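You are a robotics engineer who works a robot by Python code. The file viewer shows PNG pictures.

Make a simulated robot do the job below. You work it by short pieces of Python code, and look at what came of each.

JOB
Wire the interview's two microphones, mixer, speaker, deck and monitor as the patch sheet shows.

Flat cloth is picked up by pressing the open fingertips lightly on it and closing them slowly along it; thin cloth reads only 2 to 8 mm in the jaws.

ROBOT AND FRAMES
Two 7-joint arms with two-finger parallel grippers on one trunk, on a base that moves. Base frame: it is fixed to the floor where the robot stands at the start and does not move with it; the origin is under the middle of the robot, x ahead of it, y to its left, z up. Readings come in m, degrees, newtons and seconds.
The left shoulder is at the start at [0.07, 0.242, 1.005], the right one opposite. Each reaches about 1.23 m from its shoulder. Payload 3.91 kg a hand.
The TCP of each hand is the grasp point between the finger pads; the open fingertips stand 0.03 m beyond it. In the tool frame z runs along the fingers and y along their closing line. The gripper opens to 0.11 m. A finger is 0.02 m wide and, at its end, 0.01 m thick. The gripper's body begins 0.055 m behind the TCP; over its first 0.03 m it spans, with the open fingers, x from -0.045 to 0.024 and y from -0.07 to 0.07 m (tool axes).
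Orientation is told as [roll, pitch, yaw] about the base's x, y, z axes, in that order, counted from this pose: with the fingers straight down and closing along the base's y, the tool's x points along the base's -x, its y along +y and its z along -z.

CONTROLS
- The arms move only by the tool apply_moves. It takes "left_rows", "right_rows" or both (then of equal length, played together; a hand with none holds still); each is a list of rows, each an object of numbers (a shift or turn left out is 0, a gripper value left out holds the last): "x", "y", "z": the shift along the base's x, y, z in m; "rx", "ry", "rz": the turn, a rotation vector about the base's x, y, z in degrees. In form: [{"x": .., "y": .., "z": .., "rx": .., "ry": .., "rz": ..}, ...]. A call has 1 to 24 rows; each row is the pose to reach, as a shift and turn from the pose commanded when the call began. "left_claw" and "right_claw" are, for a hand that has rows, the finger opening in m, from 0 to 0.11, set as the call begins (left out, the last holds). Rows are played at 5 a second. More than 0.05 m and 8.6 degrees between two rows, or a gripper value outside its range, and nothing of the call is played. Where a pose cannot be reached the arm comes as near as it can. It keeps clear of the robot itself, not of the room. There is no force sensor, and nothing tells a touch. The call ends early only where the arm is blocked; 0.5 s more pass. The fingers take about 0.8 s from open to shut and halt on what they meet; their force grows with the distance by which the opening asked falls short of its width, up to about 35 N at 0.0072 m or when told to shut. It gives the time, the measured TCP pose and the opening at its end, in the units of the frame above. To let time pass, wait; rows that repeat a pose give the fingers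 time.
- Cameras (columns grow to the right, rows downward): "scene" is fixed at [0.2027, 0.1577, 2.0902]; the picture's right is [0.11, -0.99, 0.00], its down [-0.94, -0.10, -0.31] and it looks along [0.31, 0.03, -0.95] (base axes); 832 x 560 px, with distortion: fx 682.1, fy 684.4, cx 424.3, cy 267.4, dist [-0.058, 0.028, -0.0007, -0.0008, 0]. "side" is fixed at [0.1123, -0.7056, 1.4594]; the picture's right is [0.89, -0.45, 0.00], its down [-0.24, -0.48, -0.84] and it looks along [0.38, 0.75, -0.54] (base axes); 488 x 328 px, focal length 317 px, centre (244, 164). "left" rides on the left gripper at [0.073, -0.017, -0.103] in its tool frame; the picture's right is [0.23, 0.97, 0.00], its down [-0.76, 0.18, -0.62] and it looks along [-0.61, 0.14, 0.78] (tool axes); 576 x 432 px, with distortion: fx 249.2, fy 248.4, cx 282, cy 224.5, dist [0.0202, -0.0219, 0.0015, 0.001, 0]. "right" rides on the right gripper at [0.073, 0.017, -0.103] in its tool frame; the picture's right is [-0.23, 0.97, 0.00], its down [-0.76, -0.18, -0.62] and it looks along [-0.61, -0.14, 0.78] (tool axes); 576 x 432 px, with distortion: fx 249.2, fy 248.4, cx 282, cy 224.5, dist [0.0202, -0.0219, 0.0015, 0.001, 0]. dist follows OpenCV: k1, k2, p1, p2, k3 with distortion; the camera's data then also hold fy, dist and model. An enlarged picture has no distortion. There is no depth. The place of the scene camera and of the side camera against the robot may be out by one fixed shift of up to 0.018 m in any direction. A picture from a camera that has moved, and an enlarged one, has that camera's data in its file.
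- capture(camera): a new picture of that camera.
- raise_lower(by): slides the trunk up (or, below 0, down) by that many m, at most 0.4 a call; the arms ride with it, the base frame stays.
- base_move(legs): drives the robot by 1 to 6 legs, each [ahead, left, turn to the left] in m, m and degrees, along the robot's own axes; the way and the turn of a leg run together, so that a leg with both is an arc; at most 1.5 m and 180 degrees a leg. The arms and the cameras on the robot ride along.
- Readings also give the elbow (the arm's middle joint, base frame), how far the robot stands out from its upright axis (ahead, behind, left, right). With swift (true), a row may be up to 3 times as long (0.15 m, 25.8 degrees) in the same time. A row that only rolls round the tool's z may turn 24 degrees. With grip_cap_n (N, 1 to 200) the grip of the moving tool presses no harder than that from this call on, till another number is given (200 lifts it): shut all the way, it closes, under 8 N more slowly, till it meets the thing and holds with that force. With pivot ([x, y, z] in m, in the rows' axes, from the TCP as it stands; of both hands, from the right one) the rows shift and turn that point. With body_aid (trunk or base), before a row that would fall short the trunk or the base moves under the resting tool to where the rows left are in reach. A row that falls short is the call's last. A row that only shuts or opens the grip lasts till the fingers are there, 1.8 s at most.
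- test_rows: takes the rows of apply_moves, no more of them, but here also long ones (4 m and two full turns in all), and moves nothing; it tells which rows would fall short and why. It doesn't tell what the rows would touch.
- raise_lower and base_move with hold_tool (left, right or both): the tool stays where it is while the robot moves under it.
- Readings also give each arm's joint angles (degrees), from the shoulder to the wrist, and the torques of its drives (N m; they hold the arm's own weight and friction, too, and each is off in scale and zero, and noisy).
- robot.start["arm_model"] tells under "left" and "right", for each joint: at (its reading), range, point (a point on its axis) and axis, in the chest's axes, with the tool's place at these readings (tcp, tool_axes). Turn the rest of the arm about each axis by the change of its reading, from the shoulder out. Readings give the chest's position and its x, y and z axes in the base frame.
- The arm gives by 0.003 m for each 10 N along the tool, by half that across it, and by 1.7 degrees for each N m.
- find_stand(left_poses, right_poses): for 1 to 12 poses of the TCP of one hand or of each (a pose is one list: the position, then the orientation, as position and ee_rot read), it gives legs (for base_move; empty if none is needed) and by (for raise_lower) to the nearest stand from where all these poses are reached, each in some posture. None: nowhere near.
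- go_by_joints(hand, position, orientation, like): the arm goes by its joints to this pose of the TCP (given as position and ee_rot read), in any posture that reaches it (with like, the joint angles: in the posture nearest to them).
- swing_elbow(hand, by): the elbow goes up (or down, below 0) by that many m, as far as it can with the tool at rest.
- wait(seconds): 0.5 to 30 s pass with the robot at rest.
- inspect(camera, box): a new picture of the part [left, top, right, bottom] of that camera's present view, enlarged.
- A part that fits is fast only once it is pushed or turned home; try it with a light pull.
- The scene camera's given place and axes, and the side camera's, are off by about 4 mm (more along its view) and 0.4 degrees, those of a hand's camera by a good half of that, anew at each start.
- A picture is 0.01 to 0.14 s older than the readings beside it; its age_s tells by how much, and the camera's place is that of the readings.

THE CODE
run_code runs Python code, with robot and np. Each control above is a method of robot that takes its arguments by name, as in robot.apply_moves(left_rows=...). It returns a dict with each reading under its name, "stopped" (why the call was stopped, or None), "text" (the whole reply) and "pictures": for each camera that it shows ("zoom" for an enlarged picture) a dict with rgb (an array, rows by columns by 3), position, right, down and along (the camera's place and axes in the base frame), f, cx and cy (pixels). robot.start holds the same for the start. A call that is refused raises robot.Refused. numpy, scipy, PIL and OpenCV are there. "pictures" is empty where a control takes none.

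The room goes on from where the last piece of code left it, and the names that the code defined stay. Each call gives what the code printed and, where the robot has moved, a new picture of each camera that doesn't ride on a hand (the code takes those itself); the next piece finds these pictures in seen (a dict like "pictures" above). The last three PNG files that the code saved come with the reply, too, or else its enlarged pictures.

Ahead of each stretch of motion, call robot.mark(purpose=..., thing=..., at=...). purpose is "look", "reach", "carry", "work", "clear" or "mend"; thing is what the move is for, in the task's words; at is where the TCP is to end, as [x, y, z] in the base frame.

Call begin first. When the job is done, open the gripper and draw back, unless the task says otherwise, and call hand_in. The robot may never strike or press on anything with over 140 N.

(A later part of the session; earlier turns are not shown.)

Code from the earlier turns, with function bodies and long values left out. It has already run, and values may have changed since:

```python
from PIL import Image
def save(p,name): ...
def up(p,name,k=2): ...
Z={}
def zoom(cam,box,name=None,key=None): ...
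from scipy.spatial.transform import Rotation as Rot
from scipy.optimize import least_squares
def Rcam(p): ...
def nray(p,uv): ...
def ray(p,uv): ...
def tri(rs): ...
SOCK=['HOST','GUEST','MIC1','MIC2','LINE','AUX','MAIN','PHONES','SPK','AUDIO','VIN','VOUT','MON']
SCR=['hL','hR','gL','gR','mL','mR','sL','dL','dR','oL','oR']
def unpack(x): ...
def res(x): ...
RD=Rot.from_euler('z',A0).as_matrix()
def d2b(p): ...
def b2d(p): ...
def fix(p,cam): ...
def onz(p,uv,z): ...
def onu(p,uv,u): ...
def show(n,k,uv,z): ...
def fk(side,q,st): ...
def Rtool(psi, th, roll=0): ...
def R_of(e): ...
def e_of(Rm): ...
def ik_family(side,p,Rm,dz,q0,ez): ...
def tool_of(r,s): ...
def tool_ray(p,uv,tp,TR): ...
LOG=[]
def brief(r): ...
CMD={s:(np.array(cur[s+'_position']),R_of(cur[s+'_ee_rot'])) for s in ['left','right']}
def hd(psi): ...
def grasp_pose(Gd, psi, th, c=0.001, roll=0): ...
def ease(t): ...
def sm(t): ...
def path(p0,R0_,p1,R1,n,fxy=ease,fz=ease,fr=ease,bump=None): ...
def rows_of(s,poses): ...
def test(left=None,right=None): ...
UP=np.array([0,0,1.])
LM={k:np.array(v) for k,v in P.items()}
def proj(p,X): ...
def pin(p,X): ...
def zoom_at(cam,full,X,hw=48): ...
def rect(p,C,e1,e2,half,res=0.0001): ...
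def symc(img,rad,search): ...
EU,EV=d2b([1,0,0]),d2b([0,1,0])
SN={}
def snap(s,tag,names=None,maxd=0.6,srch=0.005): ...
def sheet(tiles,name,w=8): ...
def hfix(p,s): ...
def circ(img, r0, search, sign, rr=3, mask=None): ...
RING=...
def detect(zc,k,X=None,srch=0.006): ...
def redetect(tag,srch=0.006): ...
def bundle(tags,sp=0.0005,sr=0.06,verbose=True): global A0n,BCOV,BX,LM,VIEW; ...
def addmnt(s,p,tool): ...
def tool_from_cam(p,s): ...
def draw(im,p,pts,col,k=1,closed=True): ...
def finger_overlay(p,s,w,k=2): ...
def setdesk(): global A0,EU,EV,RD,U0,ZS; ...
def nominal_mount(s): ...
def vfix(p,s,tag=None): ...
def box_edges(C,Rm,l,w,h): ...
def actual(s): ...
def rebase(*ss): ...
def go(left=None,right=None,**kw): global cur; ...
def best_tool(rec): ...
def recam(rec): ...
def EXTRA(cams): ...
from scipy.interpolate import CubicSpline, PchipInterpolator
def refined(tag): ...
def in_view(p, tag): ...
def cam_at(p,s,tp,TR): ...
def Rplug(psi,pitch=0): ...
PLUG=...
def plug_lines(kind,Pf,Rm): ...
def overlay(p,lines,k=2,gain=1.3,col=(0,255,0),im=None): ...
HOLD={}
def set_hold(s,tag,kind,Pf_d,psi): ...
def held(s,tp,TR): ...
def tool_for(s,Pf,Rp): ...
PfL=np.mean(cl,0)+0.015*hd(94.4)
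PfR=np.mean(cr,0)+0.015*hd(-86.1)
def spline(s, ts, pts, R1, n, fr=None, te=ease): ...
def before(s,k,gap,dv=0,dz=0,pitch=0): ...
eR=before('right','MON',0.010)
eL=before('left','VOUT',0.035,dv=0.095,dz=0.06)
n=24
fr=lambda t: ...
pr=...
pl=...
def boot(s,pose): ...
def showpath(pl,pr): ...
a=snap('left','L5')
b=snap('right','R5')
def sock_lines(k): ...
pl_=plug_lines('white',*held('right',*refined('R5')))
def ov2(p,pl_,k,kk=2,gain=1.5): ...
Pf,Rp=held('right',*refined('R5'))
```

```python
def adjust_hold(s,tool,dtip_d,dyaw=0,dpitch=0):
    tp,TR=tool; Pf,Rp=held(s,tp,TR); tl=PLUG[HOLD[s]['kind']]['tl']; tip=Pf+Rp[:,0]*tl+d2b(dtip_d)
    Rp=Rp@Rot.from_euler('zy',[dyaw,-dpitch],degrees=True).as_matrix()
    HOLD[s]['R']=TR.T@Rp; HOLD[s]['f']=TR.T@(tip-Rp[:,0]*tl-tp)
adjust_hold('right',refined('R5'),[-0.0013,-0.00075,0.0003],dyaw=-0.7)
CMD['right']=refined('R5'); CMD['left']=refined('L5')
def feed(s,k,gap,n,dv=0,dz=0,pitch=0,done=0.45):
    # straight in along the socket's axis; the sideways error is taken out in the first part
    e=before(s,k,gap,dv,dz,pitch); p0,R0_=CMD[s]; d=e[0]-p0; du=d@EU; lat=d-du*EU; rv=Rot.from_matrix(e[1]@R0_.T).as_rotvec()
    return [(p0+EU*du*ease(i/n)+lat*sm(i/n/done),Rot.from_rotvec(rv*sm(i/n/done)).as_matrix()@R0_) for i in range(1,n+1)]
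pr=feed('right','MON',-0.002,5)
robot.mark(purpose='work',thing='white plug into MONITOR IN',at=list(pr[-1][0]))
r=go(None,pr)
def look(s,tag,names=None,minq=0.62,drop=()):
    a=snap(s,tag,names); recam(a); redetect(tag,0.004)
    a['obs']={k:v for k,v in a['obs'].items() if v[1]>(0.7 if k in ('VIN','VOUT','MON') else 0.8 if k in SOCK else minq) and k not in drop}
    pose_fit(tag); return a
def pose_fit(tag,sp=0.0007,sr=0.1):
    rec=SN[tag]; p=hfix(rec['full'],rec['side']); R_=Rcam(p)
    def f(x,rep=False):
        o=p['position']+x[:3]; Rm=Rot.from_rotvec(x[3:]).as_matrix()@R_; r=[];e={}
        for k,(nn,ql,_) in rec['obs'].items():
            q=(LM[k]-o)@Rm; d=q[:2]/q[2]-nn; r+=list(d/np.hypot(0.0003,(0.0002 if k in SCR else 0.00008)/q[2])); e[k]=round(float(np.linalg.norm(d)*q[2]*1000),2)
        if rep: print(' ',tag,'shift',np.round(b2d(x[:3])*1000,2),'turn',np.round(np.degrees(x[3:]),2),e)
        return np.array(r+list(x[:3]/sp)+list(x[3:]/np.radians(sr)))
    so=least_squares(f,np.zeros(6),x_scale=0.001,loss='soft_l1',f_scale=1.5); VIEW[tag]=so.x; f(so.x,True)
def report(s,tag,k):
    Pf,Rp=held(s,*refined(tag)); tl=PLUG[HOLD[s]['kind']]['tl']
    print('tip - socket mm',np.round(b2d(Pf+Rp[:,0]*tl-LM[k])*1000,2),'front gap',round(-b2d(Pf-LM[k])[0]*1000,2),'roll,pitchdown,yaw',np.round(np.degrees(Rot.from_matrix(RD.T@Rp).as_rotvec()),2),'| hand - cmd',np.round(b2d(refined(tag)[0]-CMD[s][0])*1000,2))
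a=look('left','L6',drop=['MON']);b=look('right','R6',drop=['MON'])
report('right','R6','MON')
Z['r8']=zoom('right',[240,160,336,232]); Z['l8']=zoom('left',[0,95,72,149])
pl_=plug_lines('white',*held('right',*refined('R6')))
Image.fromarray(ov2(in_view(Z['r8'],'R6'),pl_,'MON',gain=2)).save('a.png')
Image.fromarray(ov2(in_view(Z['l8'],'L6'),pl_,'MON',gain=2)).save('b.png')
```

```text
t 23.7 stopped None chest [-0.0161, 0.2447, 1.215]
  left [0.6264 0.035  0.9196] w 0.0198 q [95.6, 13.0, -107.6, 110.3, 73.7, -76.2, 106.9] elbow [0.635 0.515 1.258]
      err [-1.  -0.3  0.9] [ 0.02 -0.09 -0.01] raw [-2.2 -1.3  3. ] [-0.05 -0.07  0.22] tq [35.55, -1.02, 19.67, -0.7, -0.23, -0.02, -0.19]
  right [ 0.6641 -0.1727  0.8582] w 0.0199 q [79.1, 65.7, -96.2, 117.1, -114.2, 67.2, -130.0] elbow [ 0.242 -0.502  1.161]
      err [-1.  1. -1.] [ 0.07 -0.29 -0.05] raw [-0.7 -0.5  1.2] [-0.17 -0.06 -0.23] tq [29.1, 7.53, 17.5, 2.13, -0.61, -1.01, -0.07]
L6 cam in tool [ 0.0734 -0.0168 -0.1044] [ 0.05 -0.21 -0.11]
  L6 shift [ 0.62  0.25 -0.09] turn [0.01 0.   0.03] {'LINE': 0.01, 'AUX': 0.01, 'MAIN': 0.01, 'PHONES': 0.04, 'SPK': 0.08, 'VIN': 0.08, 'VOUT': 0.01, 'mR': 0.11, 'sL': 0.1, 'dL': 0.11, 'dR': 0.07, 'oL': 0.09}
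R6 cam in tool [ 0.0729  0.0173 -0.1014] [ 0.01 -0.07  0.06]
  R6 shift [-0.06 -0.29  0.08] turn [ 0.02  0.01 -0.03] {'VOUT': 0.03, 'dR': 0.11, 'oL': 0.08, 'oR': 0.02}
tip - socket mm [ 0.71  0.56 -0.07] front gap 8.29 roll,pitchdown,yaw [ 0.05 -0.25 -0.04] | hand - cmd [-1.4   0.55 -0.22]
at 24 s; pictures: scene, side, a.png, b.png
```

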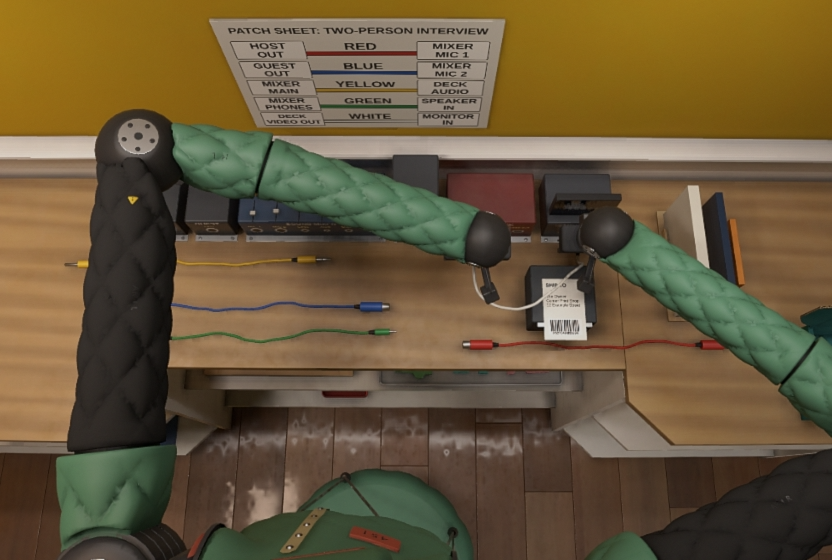

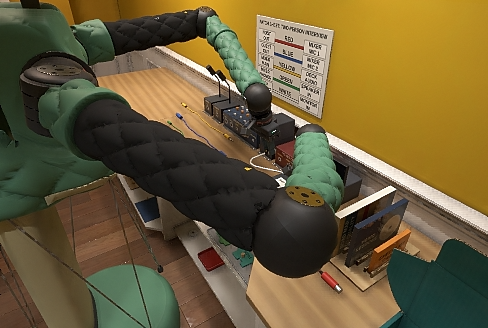

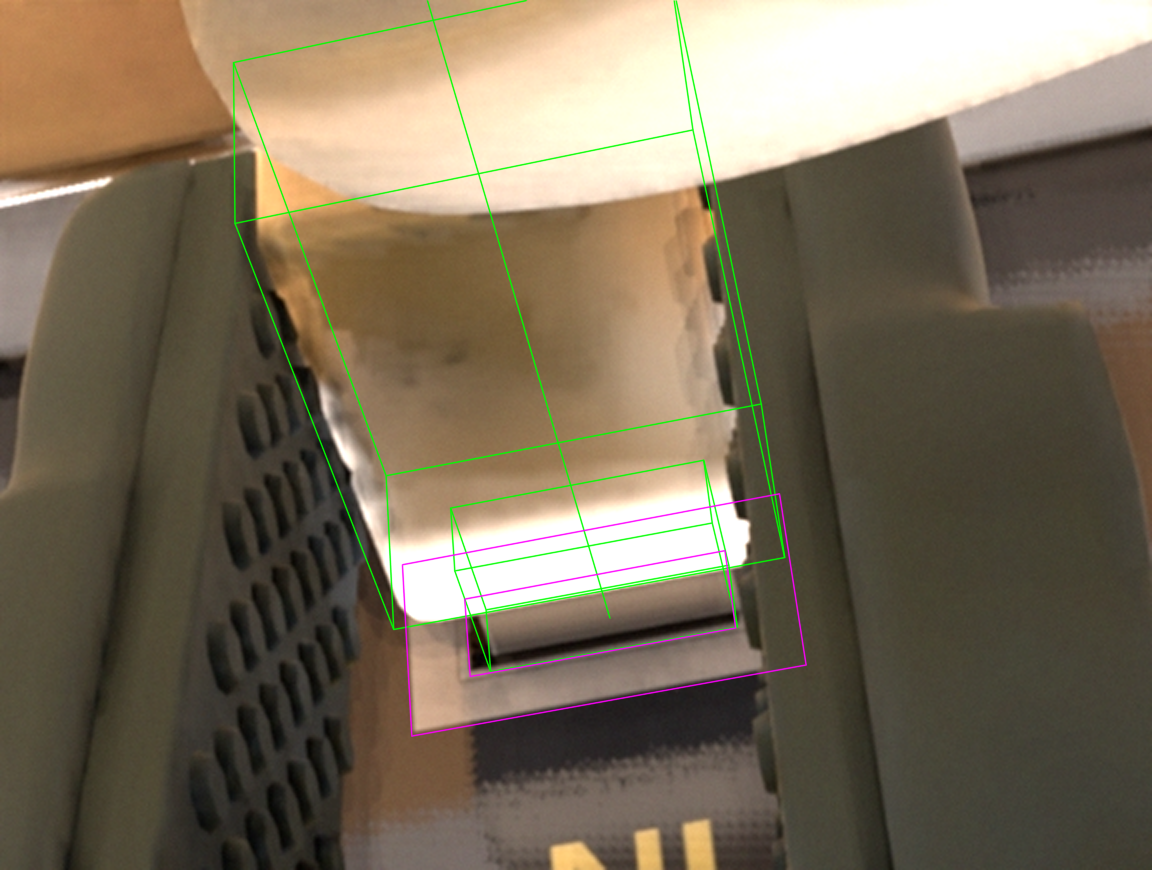

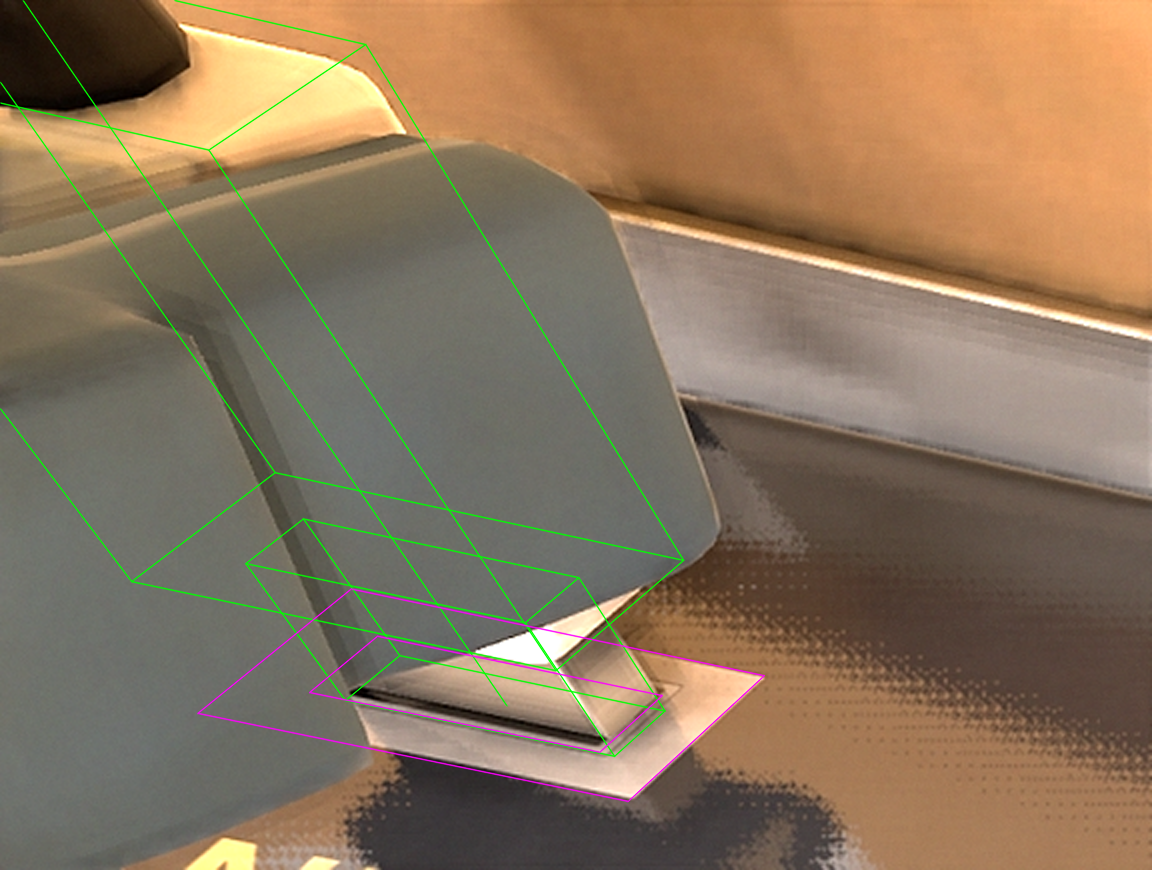

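```python
def nudge(s,steps):
    # steps: desk-frame offsets (mm) from the commanded pose
    return [(CMD[s][0]+d2b(np.array(q)/1000),CMD[s][1]) for q in steps]
pr=nudge('right',[(0,-0.8,0),(2,-0.8,0),(4,-0.8,0)])
robot.mark(purpose='work',thing='white plug into MONITOR IN',at=list(pr[-1][0]))
r=go(None,pr)
b=look('right','R7',drop=['MON'])
report('right','R7','MON')
Z['r8']=zoom('right',[240,160,336,232]); Z['l8']=zoom('left',[0,95,72,149])
pl_=plug_lines('white',*held('right',*refined('R7')))
Image.fromarray(np.hstack([ov2(in_view(Z['r8'],'R7'),pl_,'MON',gain=2)[300:,250:900],ov2(in_view(Z['l8'],'L6'),pl_,'MON',gain=2)[300:,250:900]])).save('a.png')
```

```text
t 24.7 stopped None chest [-0.0156, 0.2434, 1.212]
  left [0.6263 0.035  0.9196] w 0.0198 q [95.7, 13.0, -107.5, 110.2, 73.9, -76.3, 106.7] elbow [0.635 0.512 1.255]
      err [-1.1 -0.3  0.9] [ 0.01 -0.1  -0.01] raw [-2.3 -1.3  3. ] [-0.05 -0.08  0.21] tq [35.33, -0.27, 19.54, -0.1, -0.14, -0.08, -0.22]
  right [ 0.6659 -0.1756  0.8591] w 0.0199 q [80.5, 65.4, -97.6, 116.6, -113.5, 66.9, -130.2] elbow [ 0.246 -0.498  1.165]
      err [-3.3 -1.1 -0.1] [-0.   -0.16 -0.04] raw [-3.  -2.6  2.1] [-0.24  0.07 -0.22] tq [30.22, 5.35, 19.21, -0.96, -1.36, -1.43, 0.03]
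R7 cam in tool [ 0.0724  0.0147 -0.1029] [ 0.17 -0.04  0.03]
  R7 shift [0.54 0.43 0.06] turn [ 0.04 -0.01  0.01] {'VOUT': 0.03, 'dR': 0.09, 'oL': 0.04, 'oR': 0.07}
tip - socket mm [ 3.04 -0.08 -0.01] front gap 5.96 roll,pitchdown,yaw [ 0.08 -0.16  0.01] | hand - cmd [-3.04  0.67 -0.1 ]
at 25 s; pictures: scene, side, a.png
```

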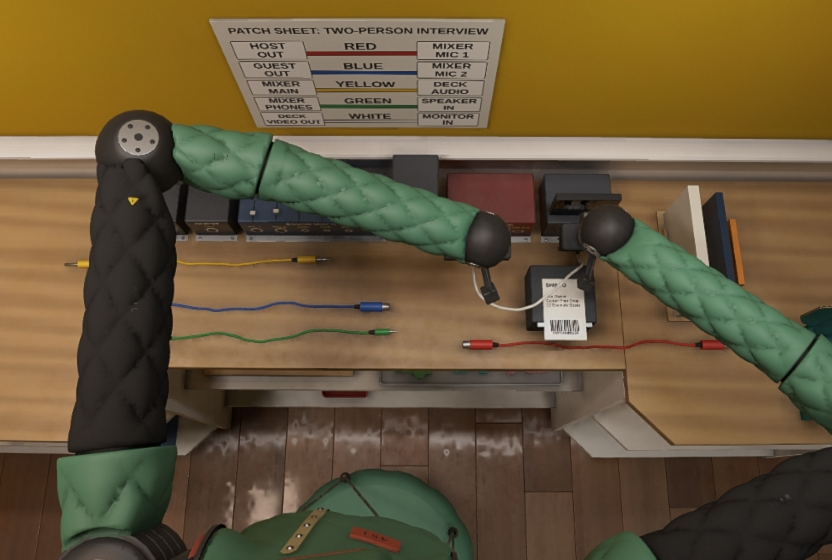

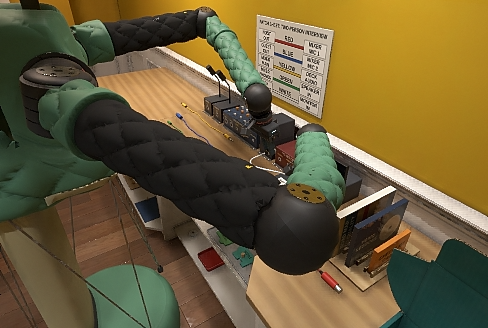

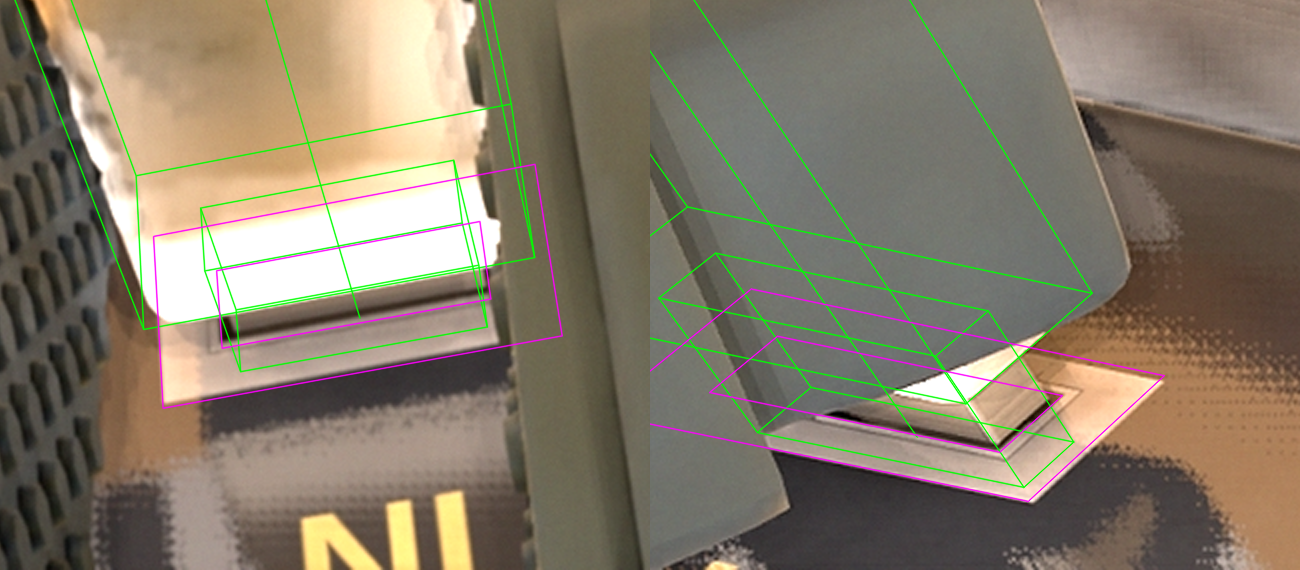

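```python
pr=nudge('right',[(3,0,0),(6,0,0),(8.5,0,0),(10,0,0)])
robot.mark(purpose='work',thing='white plug into MONITOR IN',at=list(pr[-1][0]))
r=go(None,pr)
def force(s,r,r0):
    # rough wrench at the plug from the change in the wrist torques (joints 5, 6)
    return np.round(np.array(r[s+'_joint torques'])-np.array(r0[s+'_joint torques']),2)
b=look('right','R8',drop=['MON'])
report('right','R8','MON')
Z['r8']=zoom('right',[240,160,336,232]); Z['l8']=zoom('left',[0,95,72,149])
pl_=plug_lines('white',*held('right',*refined('R8')))
Image.fromarray(np.hstack([ov2(in_view(Z['r8'],'R8'),pl_,'MON',gain=2)[100:,250:900],ov2(in_view(Z['l8'],'L6'),pl_,'MON',gain=2)[100:,250:900]])).save('a.png')
up(robot.capture(camera='left')['pictures']['left'],'b.png')
```

```text
t 25.6 stopped None chest [-0.0168, 0.2445, 1.2122]
  left [0.6257 0.0341 0.9188] w 0.0198 q [95.6, 13.0, -107.5, 110.1, 73.9, -76.2, 106.6] elbow [0.635 0.512 1.255]
      err [-1.7 -1.2  0.1] [-0.03 -0.12 -0.09] raw [-2.9 -2.2  2.2] [-0.09 -0.1   0.14] tq [35.28, -0.19, 19.06, -0.62, -0.26, -0.09, -0.21]
  right [ 0.6718 -0.1754  0.8586] w 0.0199 q [80.5, 64.7, -97.4, 115.4, -112.3, 67.1, -131.1] elbow [ 0.252 -0.495  1.165]
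      err [-7.3 -0.9 -0.5] [0.26 0.45 0.06] raw [-7.  -2.4  1.7] [ 0.03  0.67 -0.12] tq [34.91, 5.22, 23.05, -7.4, -3.98, -2.72, 0.09]
R8 cam in tool [ 0.073   0.0171 -0.1033] [ 0.06 -0.14 -0.09]
  R8 shift [0.02 0.89 0.89] turn [ 0.08 -0.01  0.02] {'VOUT': 0.03, 'dR': 0.09, 'oL': 0.04, 'oR': 0.02}
tip - socket mm [ 8.44 -0.53 -0.16] front gap 0.56 roll,pitchdown,yaw [0.35 0.49 0.05] | hand - cmd [-7.32  0.08  0.12]
at 26 s; pictures: scene, side, a.png, b.png
```

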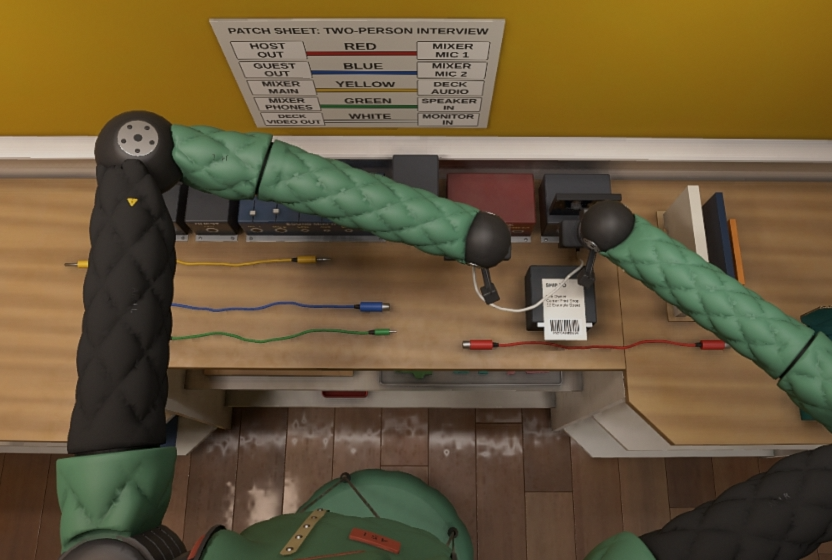

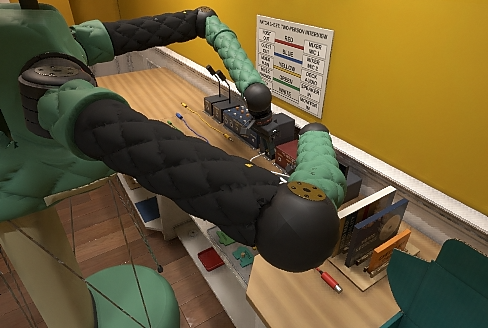

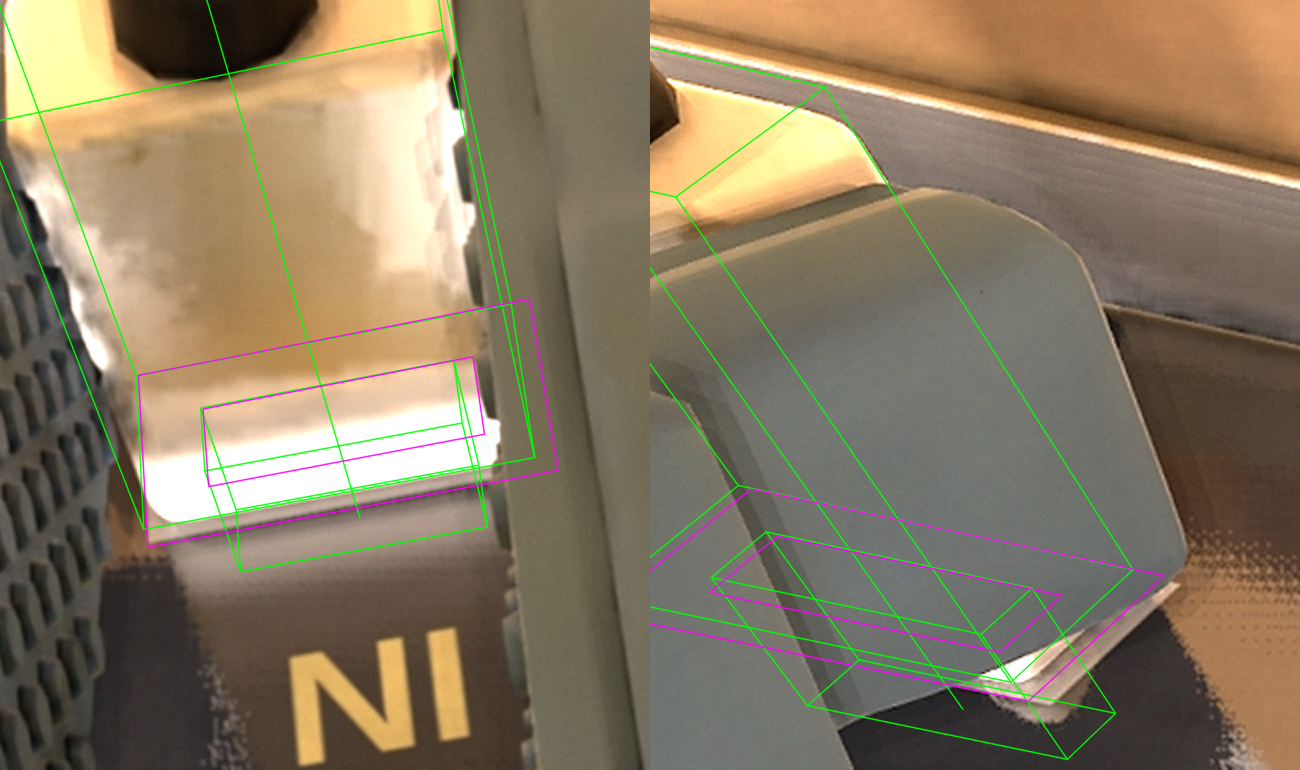

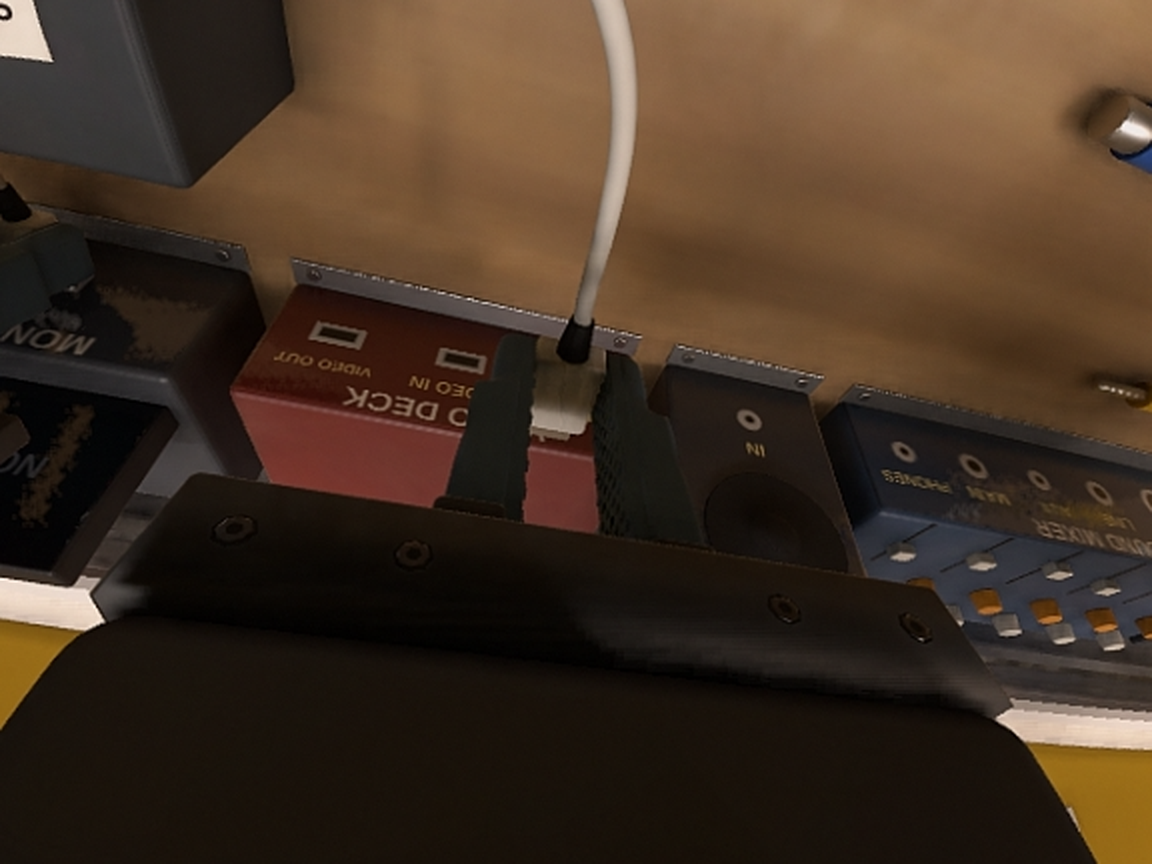

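```python
def wrench(s,r,r0):
    # force on the plug from the change of the drive torques (desk axes; + = hand pushes that way)
    q=r[s+'_joint angles']; tcp,T,pts=fk(s,q,r); J=[]
    Pp=tcp+T@np.array([0,0,0.028])
    for i in range(7):
        q2=np.array(q,float);q2[i]+=0.01; t2,T2,_=fk(s,q2,r); J.append((t2+T2@np.array([0,0,0.028])-Pp)/np.radians(0.01))
    w=1/np.array([2,2,1.5,1.5,.15,.15,.15]); dt=np.array(r[s+'_joint torques'])-np.array(r0[s+'_joint torques'])
    Fv=np.linalg.lstsq(np.array(J)*w[:,None],dt*w,rcond=None)[0]; print('  force',s,np.round(b2d(Fv),1)); return b2d(Fv)
FREE={'right':LOG[-4]}
for q in LOG[-3:]: wrench('right',q,FREE['right'])
pr=nudge('right',[(2,0,0)])
robot.mark(purpose='work',thing='white plug into MONITOR IN',at=list(pr[-1][0]))
r=go(None,pr); wrench('right',r,FREE['right'])
b=look('right','R9',drop=['MON'])
report('right','R9','MON')
old=Z['r8'];Z['r9']=zoom('right',[240,160,336,232])
Image.fromarray(np.hstack([overlay(old,[],gain=2)[300:,250:900],overlay(Z['r9'],[],gain=2)[300:,250:900]])).save('a.png')
```

```text
force right [3.2 1.  0.3]
  force right [ 7.9  0.1 -0.6]
  force right [22.5 -3.8 -2. ]
t 26.0 stopped None chest [-0.0187, 0.244, 1.2126]
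  left [0.6258 0.0343 0.9187] w 0.0198 q [95.6, 13.0, -107.5, 110.0, 73.9, -76.2, 106.5] elbow [0.636 0.515 1.254]
      err [-1.6 -1.  -0. ] [-0.03 -0.1  -0.08] raw [-2.8 -2.   2.1] [-0.09 -0.08  0.15] tq [35.0, -1.48, 19.45, -0.57, -0.28, -0.03, -0.16]
  right [ 0.6732 -0.1739  0.8589] w 0.0199 q [80.5, 64.6, -97.3, 115.2, -111.9, 67.3, -131.4] elbow [ 0.254 -0.497  1.166]
      err [-7.9  0.6 -0.2] [0.29 0.81 0.09] raw [-7.7 -0.9  2. ] [ 0.05  1.04 -0.08] tq [37.29, 3.38, 24.81, -9.68, -4.73, -3.76, -0.06]
  force right [28.8 -2.8 -2.6]
R9 cam in tool [ 0.0717  0.0186 -0.1033] [ 0.03 -0.07 -0.11]
  R9 shift [-0.47  0.31  0.9 ] turn [ 0.06  0.01 -0.01] {'VOUT': 0.04, 'dR': 0.1, 'oL': 0.03, 'oR': 0.05}
tip - socket mm [ 8.51 -0.5  -0.2 ] front gap 0.49 roll,pitchdown,yaw [0.34 0.85 0.03] | hand - cmd [-9.08  0.12  0.29]
at 26 s; pictures: scene, side, a.png
```

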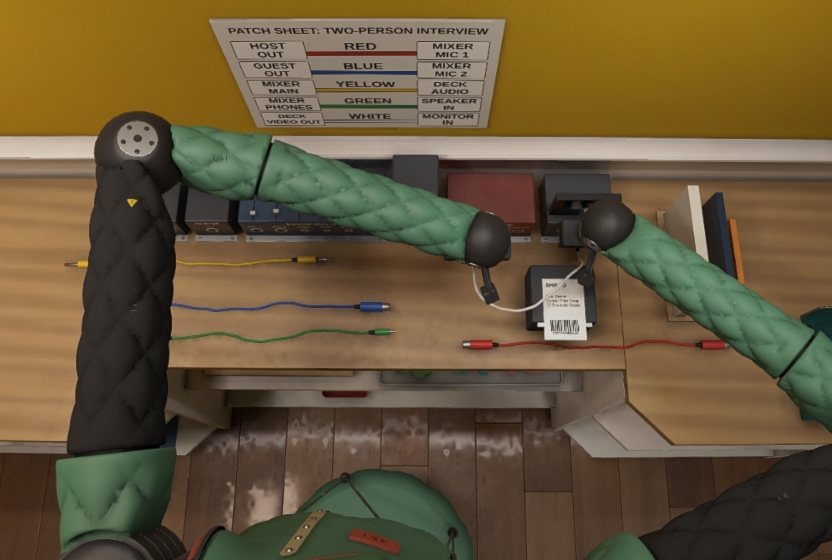

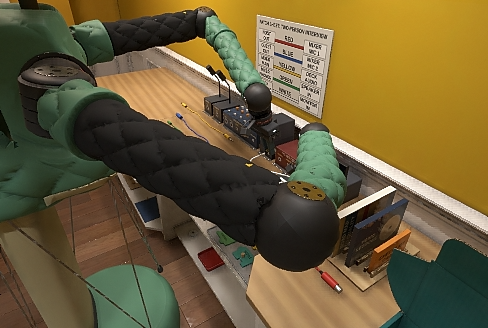

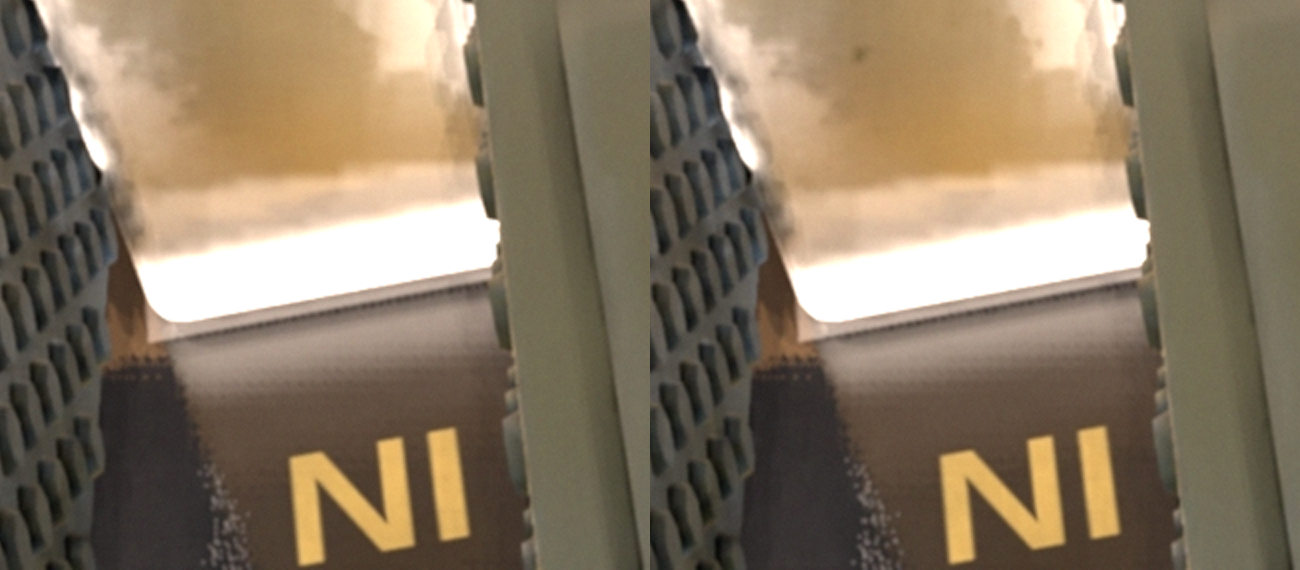

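```python
pr=nudge('right',[(-5,0,0),(-9,0,0),(-11,0,0)])
robot.mark(purpose='work',thing='white plug in MONITOR IN, light pull',at=list(pr[-1][0]))
r=go(None,pr); wrench('right',r,FREE['right'])
b=look('right','R10',drop=['MON'])
report('right','R10','MON')
old=Z['r9'];Z['r10']=zoom('right',[240,160,336,232])
Image.fromarray(np.hstack([overlay(old,[],gain=2)[300:,250:900],overlay(Z['r10'],[],gain=2)[300:,250:900]])).save('a.png')
a=look('left','L7',drop=['MON']); Z['l9']=zoom('left',[235,145,335,220])
Image.fromarray(np.hstack([overlay(in_view(Z['l7'],'L4'),plug_lines('white',*held('left',*refined('L4'))))[:,250:900],overlay(in_view(Z['l9'],'L7'),plug_lines('white',*held('left',*refined('L7'))),gain=2)[:,250:900]])).save('b.png')
```

```text
t 26.8 stopped None chest [-0.0135, 0.2443, 1.2118]
  left [0.6282 0.0351 0.9181] w 0.0198 q [95.7, 13.0, -107.5, 110.2, 73.9, -76.2, 106.7] elbow [0.634 0.517 1.259]
      err [ 0.8 -0.2 -0.7] [ 0.02  0.04 -0.07] raw [-0.4 -1.2  1.4] [-0.04  0.06  0.16] tq [35.31, -0.11, 19.96, -0.41, -0.35, -0.16, -0.09]
  right [ 0.6717 -0.1727  0.8584] w 0.0199 q [80.2, 65.3, -97.2, 116.2, -113.6, 66.6, -130.4] elbow [ 0.25  -0.497  1.165]
      err [ 1.6  1.8 -0.8] [ 0.09 -0.46 -0.03] raw [1.8 0.3 1.4] [-0.14 -0.24 -0.21] tq [26.7, 7.68, 16.07, 2.87, 0.09, -0.45, 0.0]
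  force right [-0.9  1.2 -0.6]
R10 cam in tool [ 0.0724  0.0197 -0.1035] [ 0.06 -0.05 -0.04]
  R10 shift [-0.1  -0.1   0.82] turn [ 0.04 -0.01 -0.02] {'VOUT': 0.05, 'dR': 0.13, 'oL': 0.08, 'oR': 0.01}
tip - socket mm [ 8.43 -0.46 -0.1 ] front gap 0.57 roll,pitchdown,yaw [ 0.14 -0.45 -0.07] | hand - cmd [ 1.22  0.32 -0.36]
L7 cam in tool [ 0.0732 -0.0163 -0.1035] [ 0.07 -0.09 -0.05]
  L7 shift [0.09 0.6  0.49] turn [ 0.   -0.    0.11] {'LINE': 0.01, 'AUX': 0.04, 'MAIN': 0.02, 'PHONES': 0.04, 'SPK': 0.08, 'VIN': 0.06, 'VOUT': 0.02, 'mR': 0.11, 'sL': 0.09, 'dL': 0.1, 'dR': 0.08, 'oL': 0.08}
at 27 s; pictures: scene, side, a.png, b.png
```

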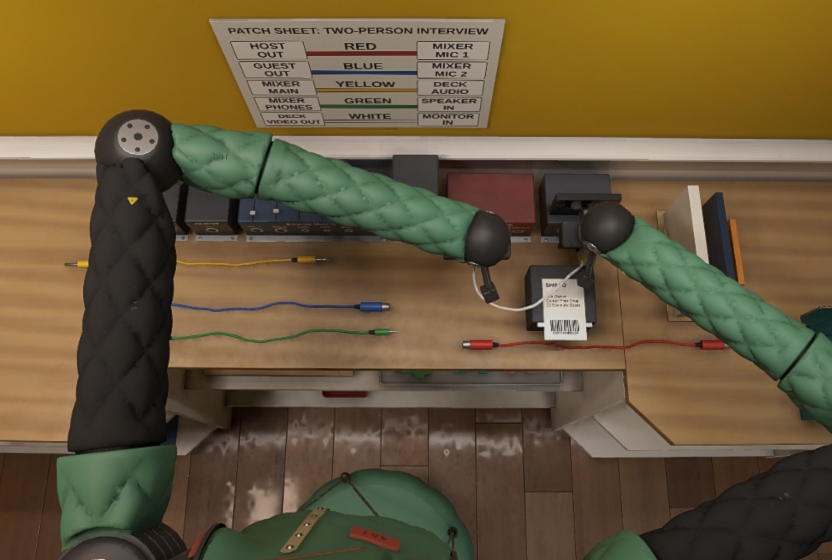

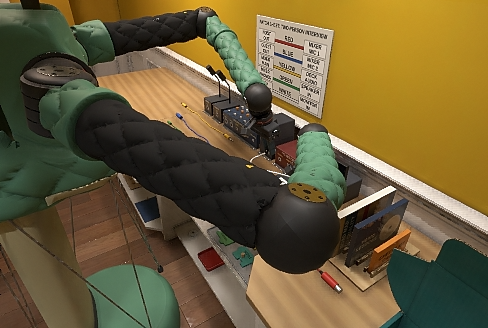

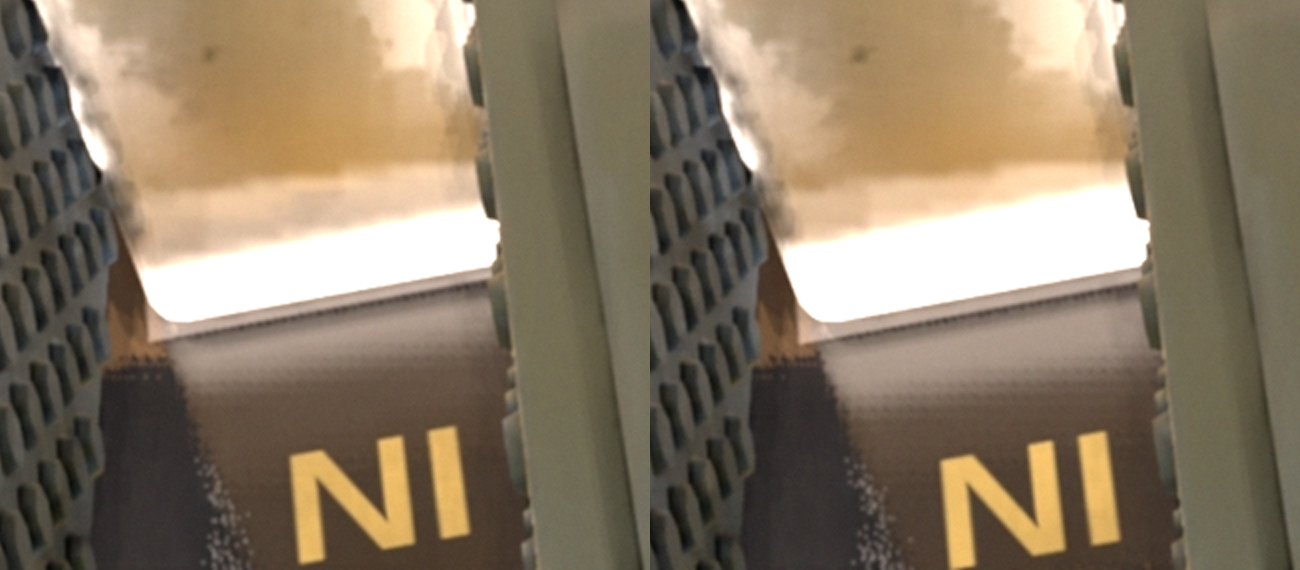

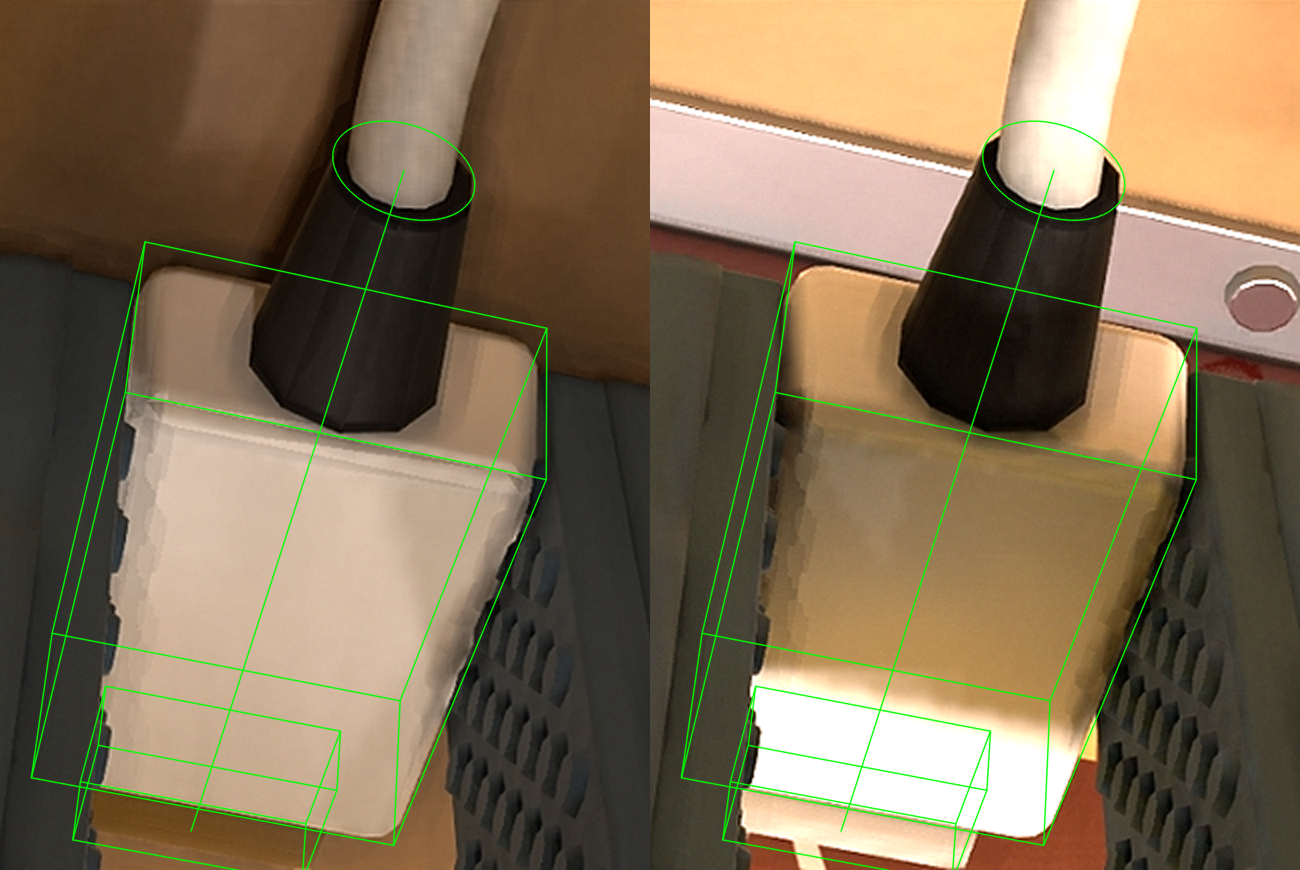

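```python
pr=nudge('right',[(-1.8,0,0)])
robot.mark(purpose='work',thing='white plug in MONITOR IN, light pull',at=list(pr[-1][0]))
r=go(None,pr); wrench('right',r,FREE['right'])
b=look('right','R11',drop=['MON'])
report('right','R11','MON')
old=Z['r9'];Z['r10']=zoom('right',[240,160,336,232])
Image.fromarray(np.hstack([overlay(old,[],gain=2)[300:,250:900],overlay(Z['r10'],[],gain=2)[300:,250:900]])).save('a.png')
```

```text
t 27.3 stopped None chest [-0.0144, 0.2444, 1.2127]
  left [0.6279 0.035  0.9183] w 0.0198 q [95.7, 13.0, -107.5, 110.4, 73.8, -76.3, 106.9] elbow [0.635 0.515 1.254]
      err [ 0.5 -0.3 -0.4] [ 0.02  0.03 -0.09] raw [-0.7 -1.3  1.7] [-0.04  0.05  0.13] tq [35.85, -1.52, 19.95, 0.04, -0.31, -0.17, -0.09]
  right [ 0.6705 -0.1734  0.8581] w 0.0199 q [80.2, 65.5, -97.2, 116.5, -114.0, 66.3, -130.3] elbow [ 0.246 -0.499  1.163]
      err [ 2.2  1.1 -1.1] [ 0.23 -1.03  0.2 ] raw [ 2.4 -0.4  1.1] [-0.   -0.8   0.02] tq [24.23, 9.54, 13.79, 5.17, 1.08, 0.47, 0.06]
  force right [-7.8  1.1 -0.4]
R11 cam in tool [ 0.0725  0.0199 -0.1027] [-0.05 -0.31  0.06]
  R11 shift [0.94 0.36 0.65] turn [ 0.11 -0.03 -0.05] {'VOUT': 0.05, 'dR': 0.09, 'oL': 0.05, 'oR': 0.06}
tip - socket mm [ 8.32 -0.57 -0.04] front gap 0.68 roll,pitchdown,yaw [ 0.27 -0.92  0.17] | hand - cmd [ 2.68 -0.   -0.57]
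at 27 s; pictures: scene, side, a.png
```

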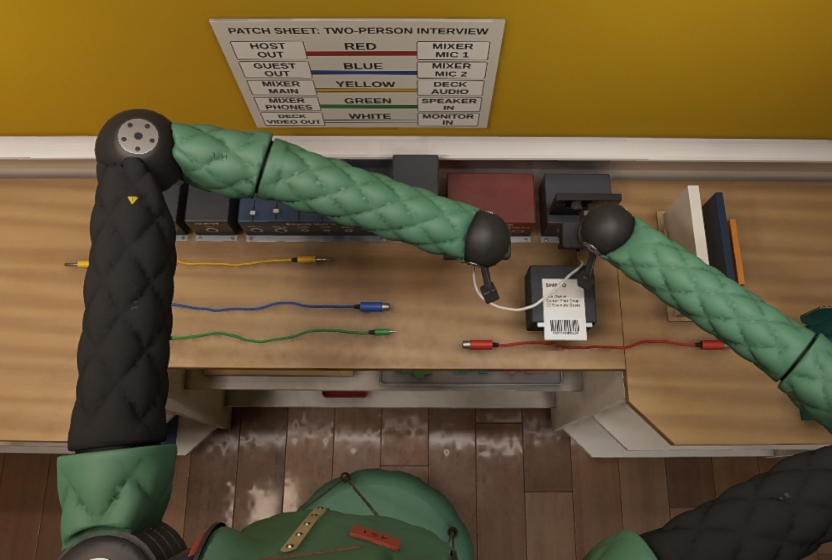

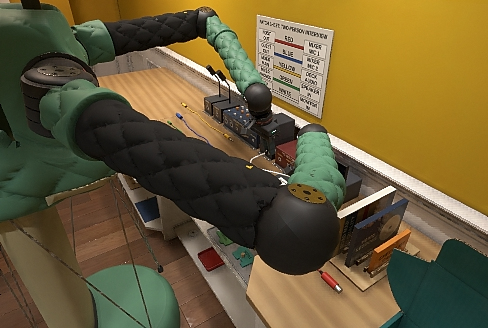

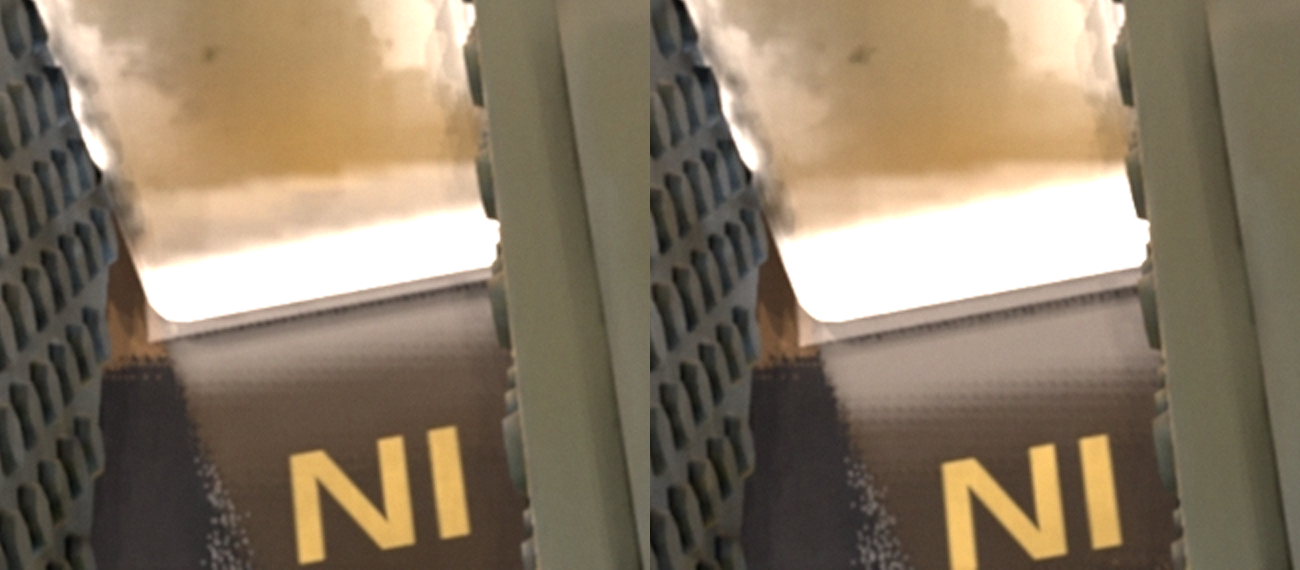

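```python
CMD['left']=refined('L7')
def release_path(s,dest_d,n,R1=None,relax=0.0023,hold=2,fxy=None):
    p0=CMD[s][0]+EU*relax; R0_=CMD[s][1]
    return [(p0,R0_)]*hold+path(p0,R0_,d2b(dest_d),R0_ if R1 is None else R1,n-hold,fxy=fxy or (lambda t:sm((t-0.25)/0.75)),fr=lambda t:sm((t-0.25)/0.75))
n=11
pr=release_path('right',[0.635,-0.222,0.965],8); pr+= [pr[-1]]*(n-len(pr))
eL=before('left','VOUT',0.006)
pl=[CMD['left']]*3+path(*CMD['left'],*eL,n-3,fxy=lambda t:sm(t/0.85),fz=sm)
showpath(pl,pr); test(pl,pr)
robot.mark(purpose='carry',thing='white plug to DECK VIDEO OUT',at=list(eL[0]))
r=go(pl,pr,right_claw=0.04); FREE['left']=r
a=look('left','L8',drop=['MON']);b=look('right','R12',drop=['MON'])
report('left','L8','VOUT')
def views(s,tag,k,other=None,hw=44):
    pl_=plug_lines(HOLD[s]['kind'],*held(s,*refined(tag))); Pf,Rp=held(s,*refined(tag)); X=Pf
    ims=[]
    for t in [tag]+([other] if other else []):
        sd=SN[t]['side']; z=zoom_at(sd,in_view(SN[t]['full'],t),X,hw if t==tag else 36); SN[t]['plugzoom']=z; zc=in_view(z,t)
        g=min(2.5,170/np.percentile(z['rgb'],90))
        ims.append(np.vstack([overlay(zc,[],2,g)[60:810,176:976],ov2(zc,pl_,k,2,g)[60:810,176:976]]))
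    return ims
def saveviews(ims):
    for im,nm in zip(ims,['a.png','b.png']): Image.fromarray(np.hstack([im[:750],im[750:]])).save(nm)
saveviews(views('left','L8','VOUT','R12')); up(b['full'],'c.png')
```

```text
[0.628 0.036 0.918] [ 0.671 -0.174  0.859] boots 0.222
[0.628 0.036 0.918] [ 0.671 -0.174  0.859] boots 0.222
[0.628 0.036 0.918] [ 0.671 -0.174  0.872] boots 0.219
[0.63  0.03  0.916] [ 0.669 -0.176  0.891] boots 0.211
[0.634 0.016 0.909] [ 0.661 -0.187  0.912] boots 0.204
[ 0.639 -0.003  0.899] [ 0.65  -0.202  0.934] boots 0.202
[ 0.645 -0.024  0.888] [ 0.639 -0.216  0.952] boots 0.202
[ 0.651 -0.043  0.877] [ 0.635 -0.222  0.965] boots 0.2
[ 0.654 -0.055  0.868] [ 0.635 -0.222  0.965] boots 0.194
[ 0.655 -0.059  0.861] [ 0.635 -0.222  0.965] boots 0.195
[ 0.655 -0.059  0.858] [ 0.635 -0.222  0.965] boots 0.196
every row is in reach
t 29.9 stopped None chest [-0.0145, 0.2432, 1.2144]
  left [ 0.6544 -0.0585  0.8596] w 0.0198 q [91.3, 2.7, -109.3, 95.8, 73.3, -73.6, 103.6] elbow [0.633 0.417 1.214]
      err [-0.8  0.5  1.3] [ 0.2  -0.05 -0.55] raw [-1.  -0.3  2.9] [ 0.16  0.03 -0.28] tq [37.4, -1.57, 19.89, -0.76, -0.28, -0.01, -0.09]
  right [ 0.6355 -0.2233  0.9648] w 0.0398 q [86.7, 73.6, -93.2, 121.3, -105.2, 73.1, -136.8] elbow [ 0.178 -0.525  1.201]
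      err [ 0.5 -1.3 -0.2] [ 0.23 -0.43  0.06] raw [ 0.7 -2.7  2. ] [-0.01 -0.21 -0.12] tq [24.17, 4.71, 17.51, 0.11, -0.42, -0.69, 0.03]
L8 cam in tool [ 0.072  -0.0155 -0.1044] [ 0.09 -0.04  0.04]
  L8 shift [-0.19 -0.3  -0.53] turn [-0.02  0.05  0.03] {'SPK': 0.02, 'AUDIO': 0.08, 'sL': 0.22, 'dL': 0.14, 'oL': 0.12}
R12 cam in tool [ 0.0713  0.0162 -0.1025] [ 0.1  -0.11 -0.1 ]
  R12 shift [ 0.09 -0.03  0.09] turn [-0.02 -0.01  0.04] {'dR': 0.07, 'oL': 0.06, 'oR': 0.08}
tip - socket mm [-7.46 -0.64 -0.2 ] front gap 16.46 roll,pitchdown,yaw [ 0.18  0.01 -0.46] | hand - cmd [-1.45 -0.45 -0.2 ]
at 30 s; pictures: scene, side, a.png, b.png, c.png
```

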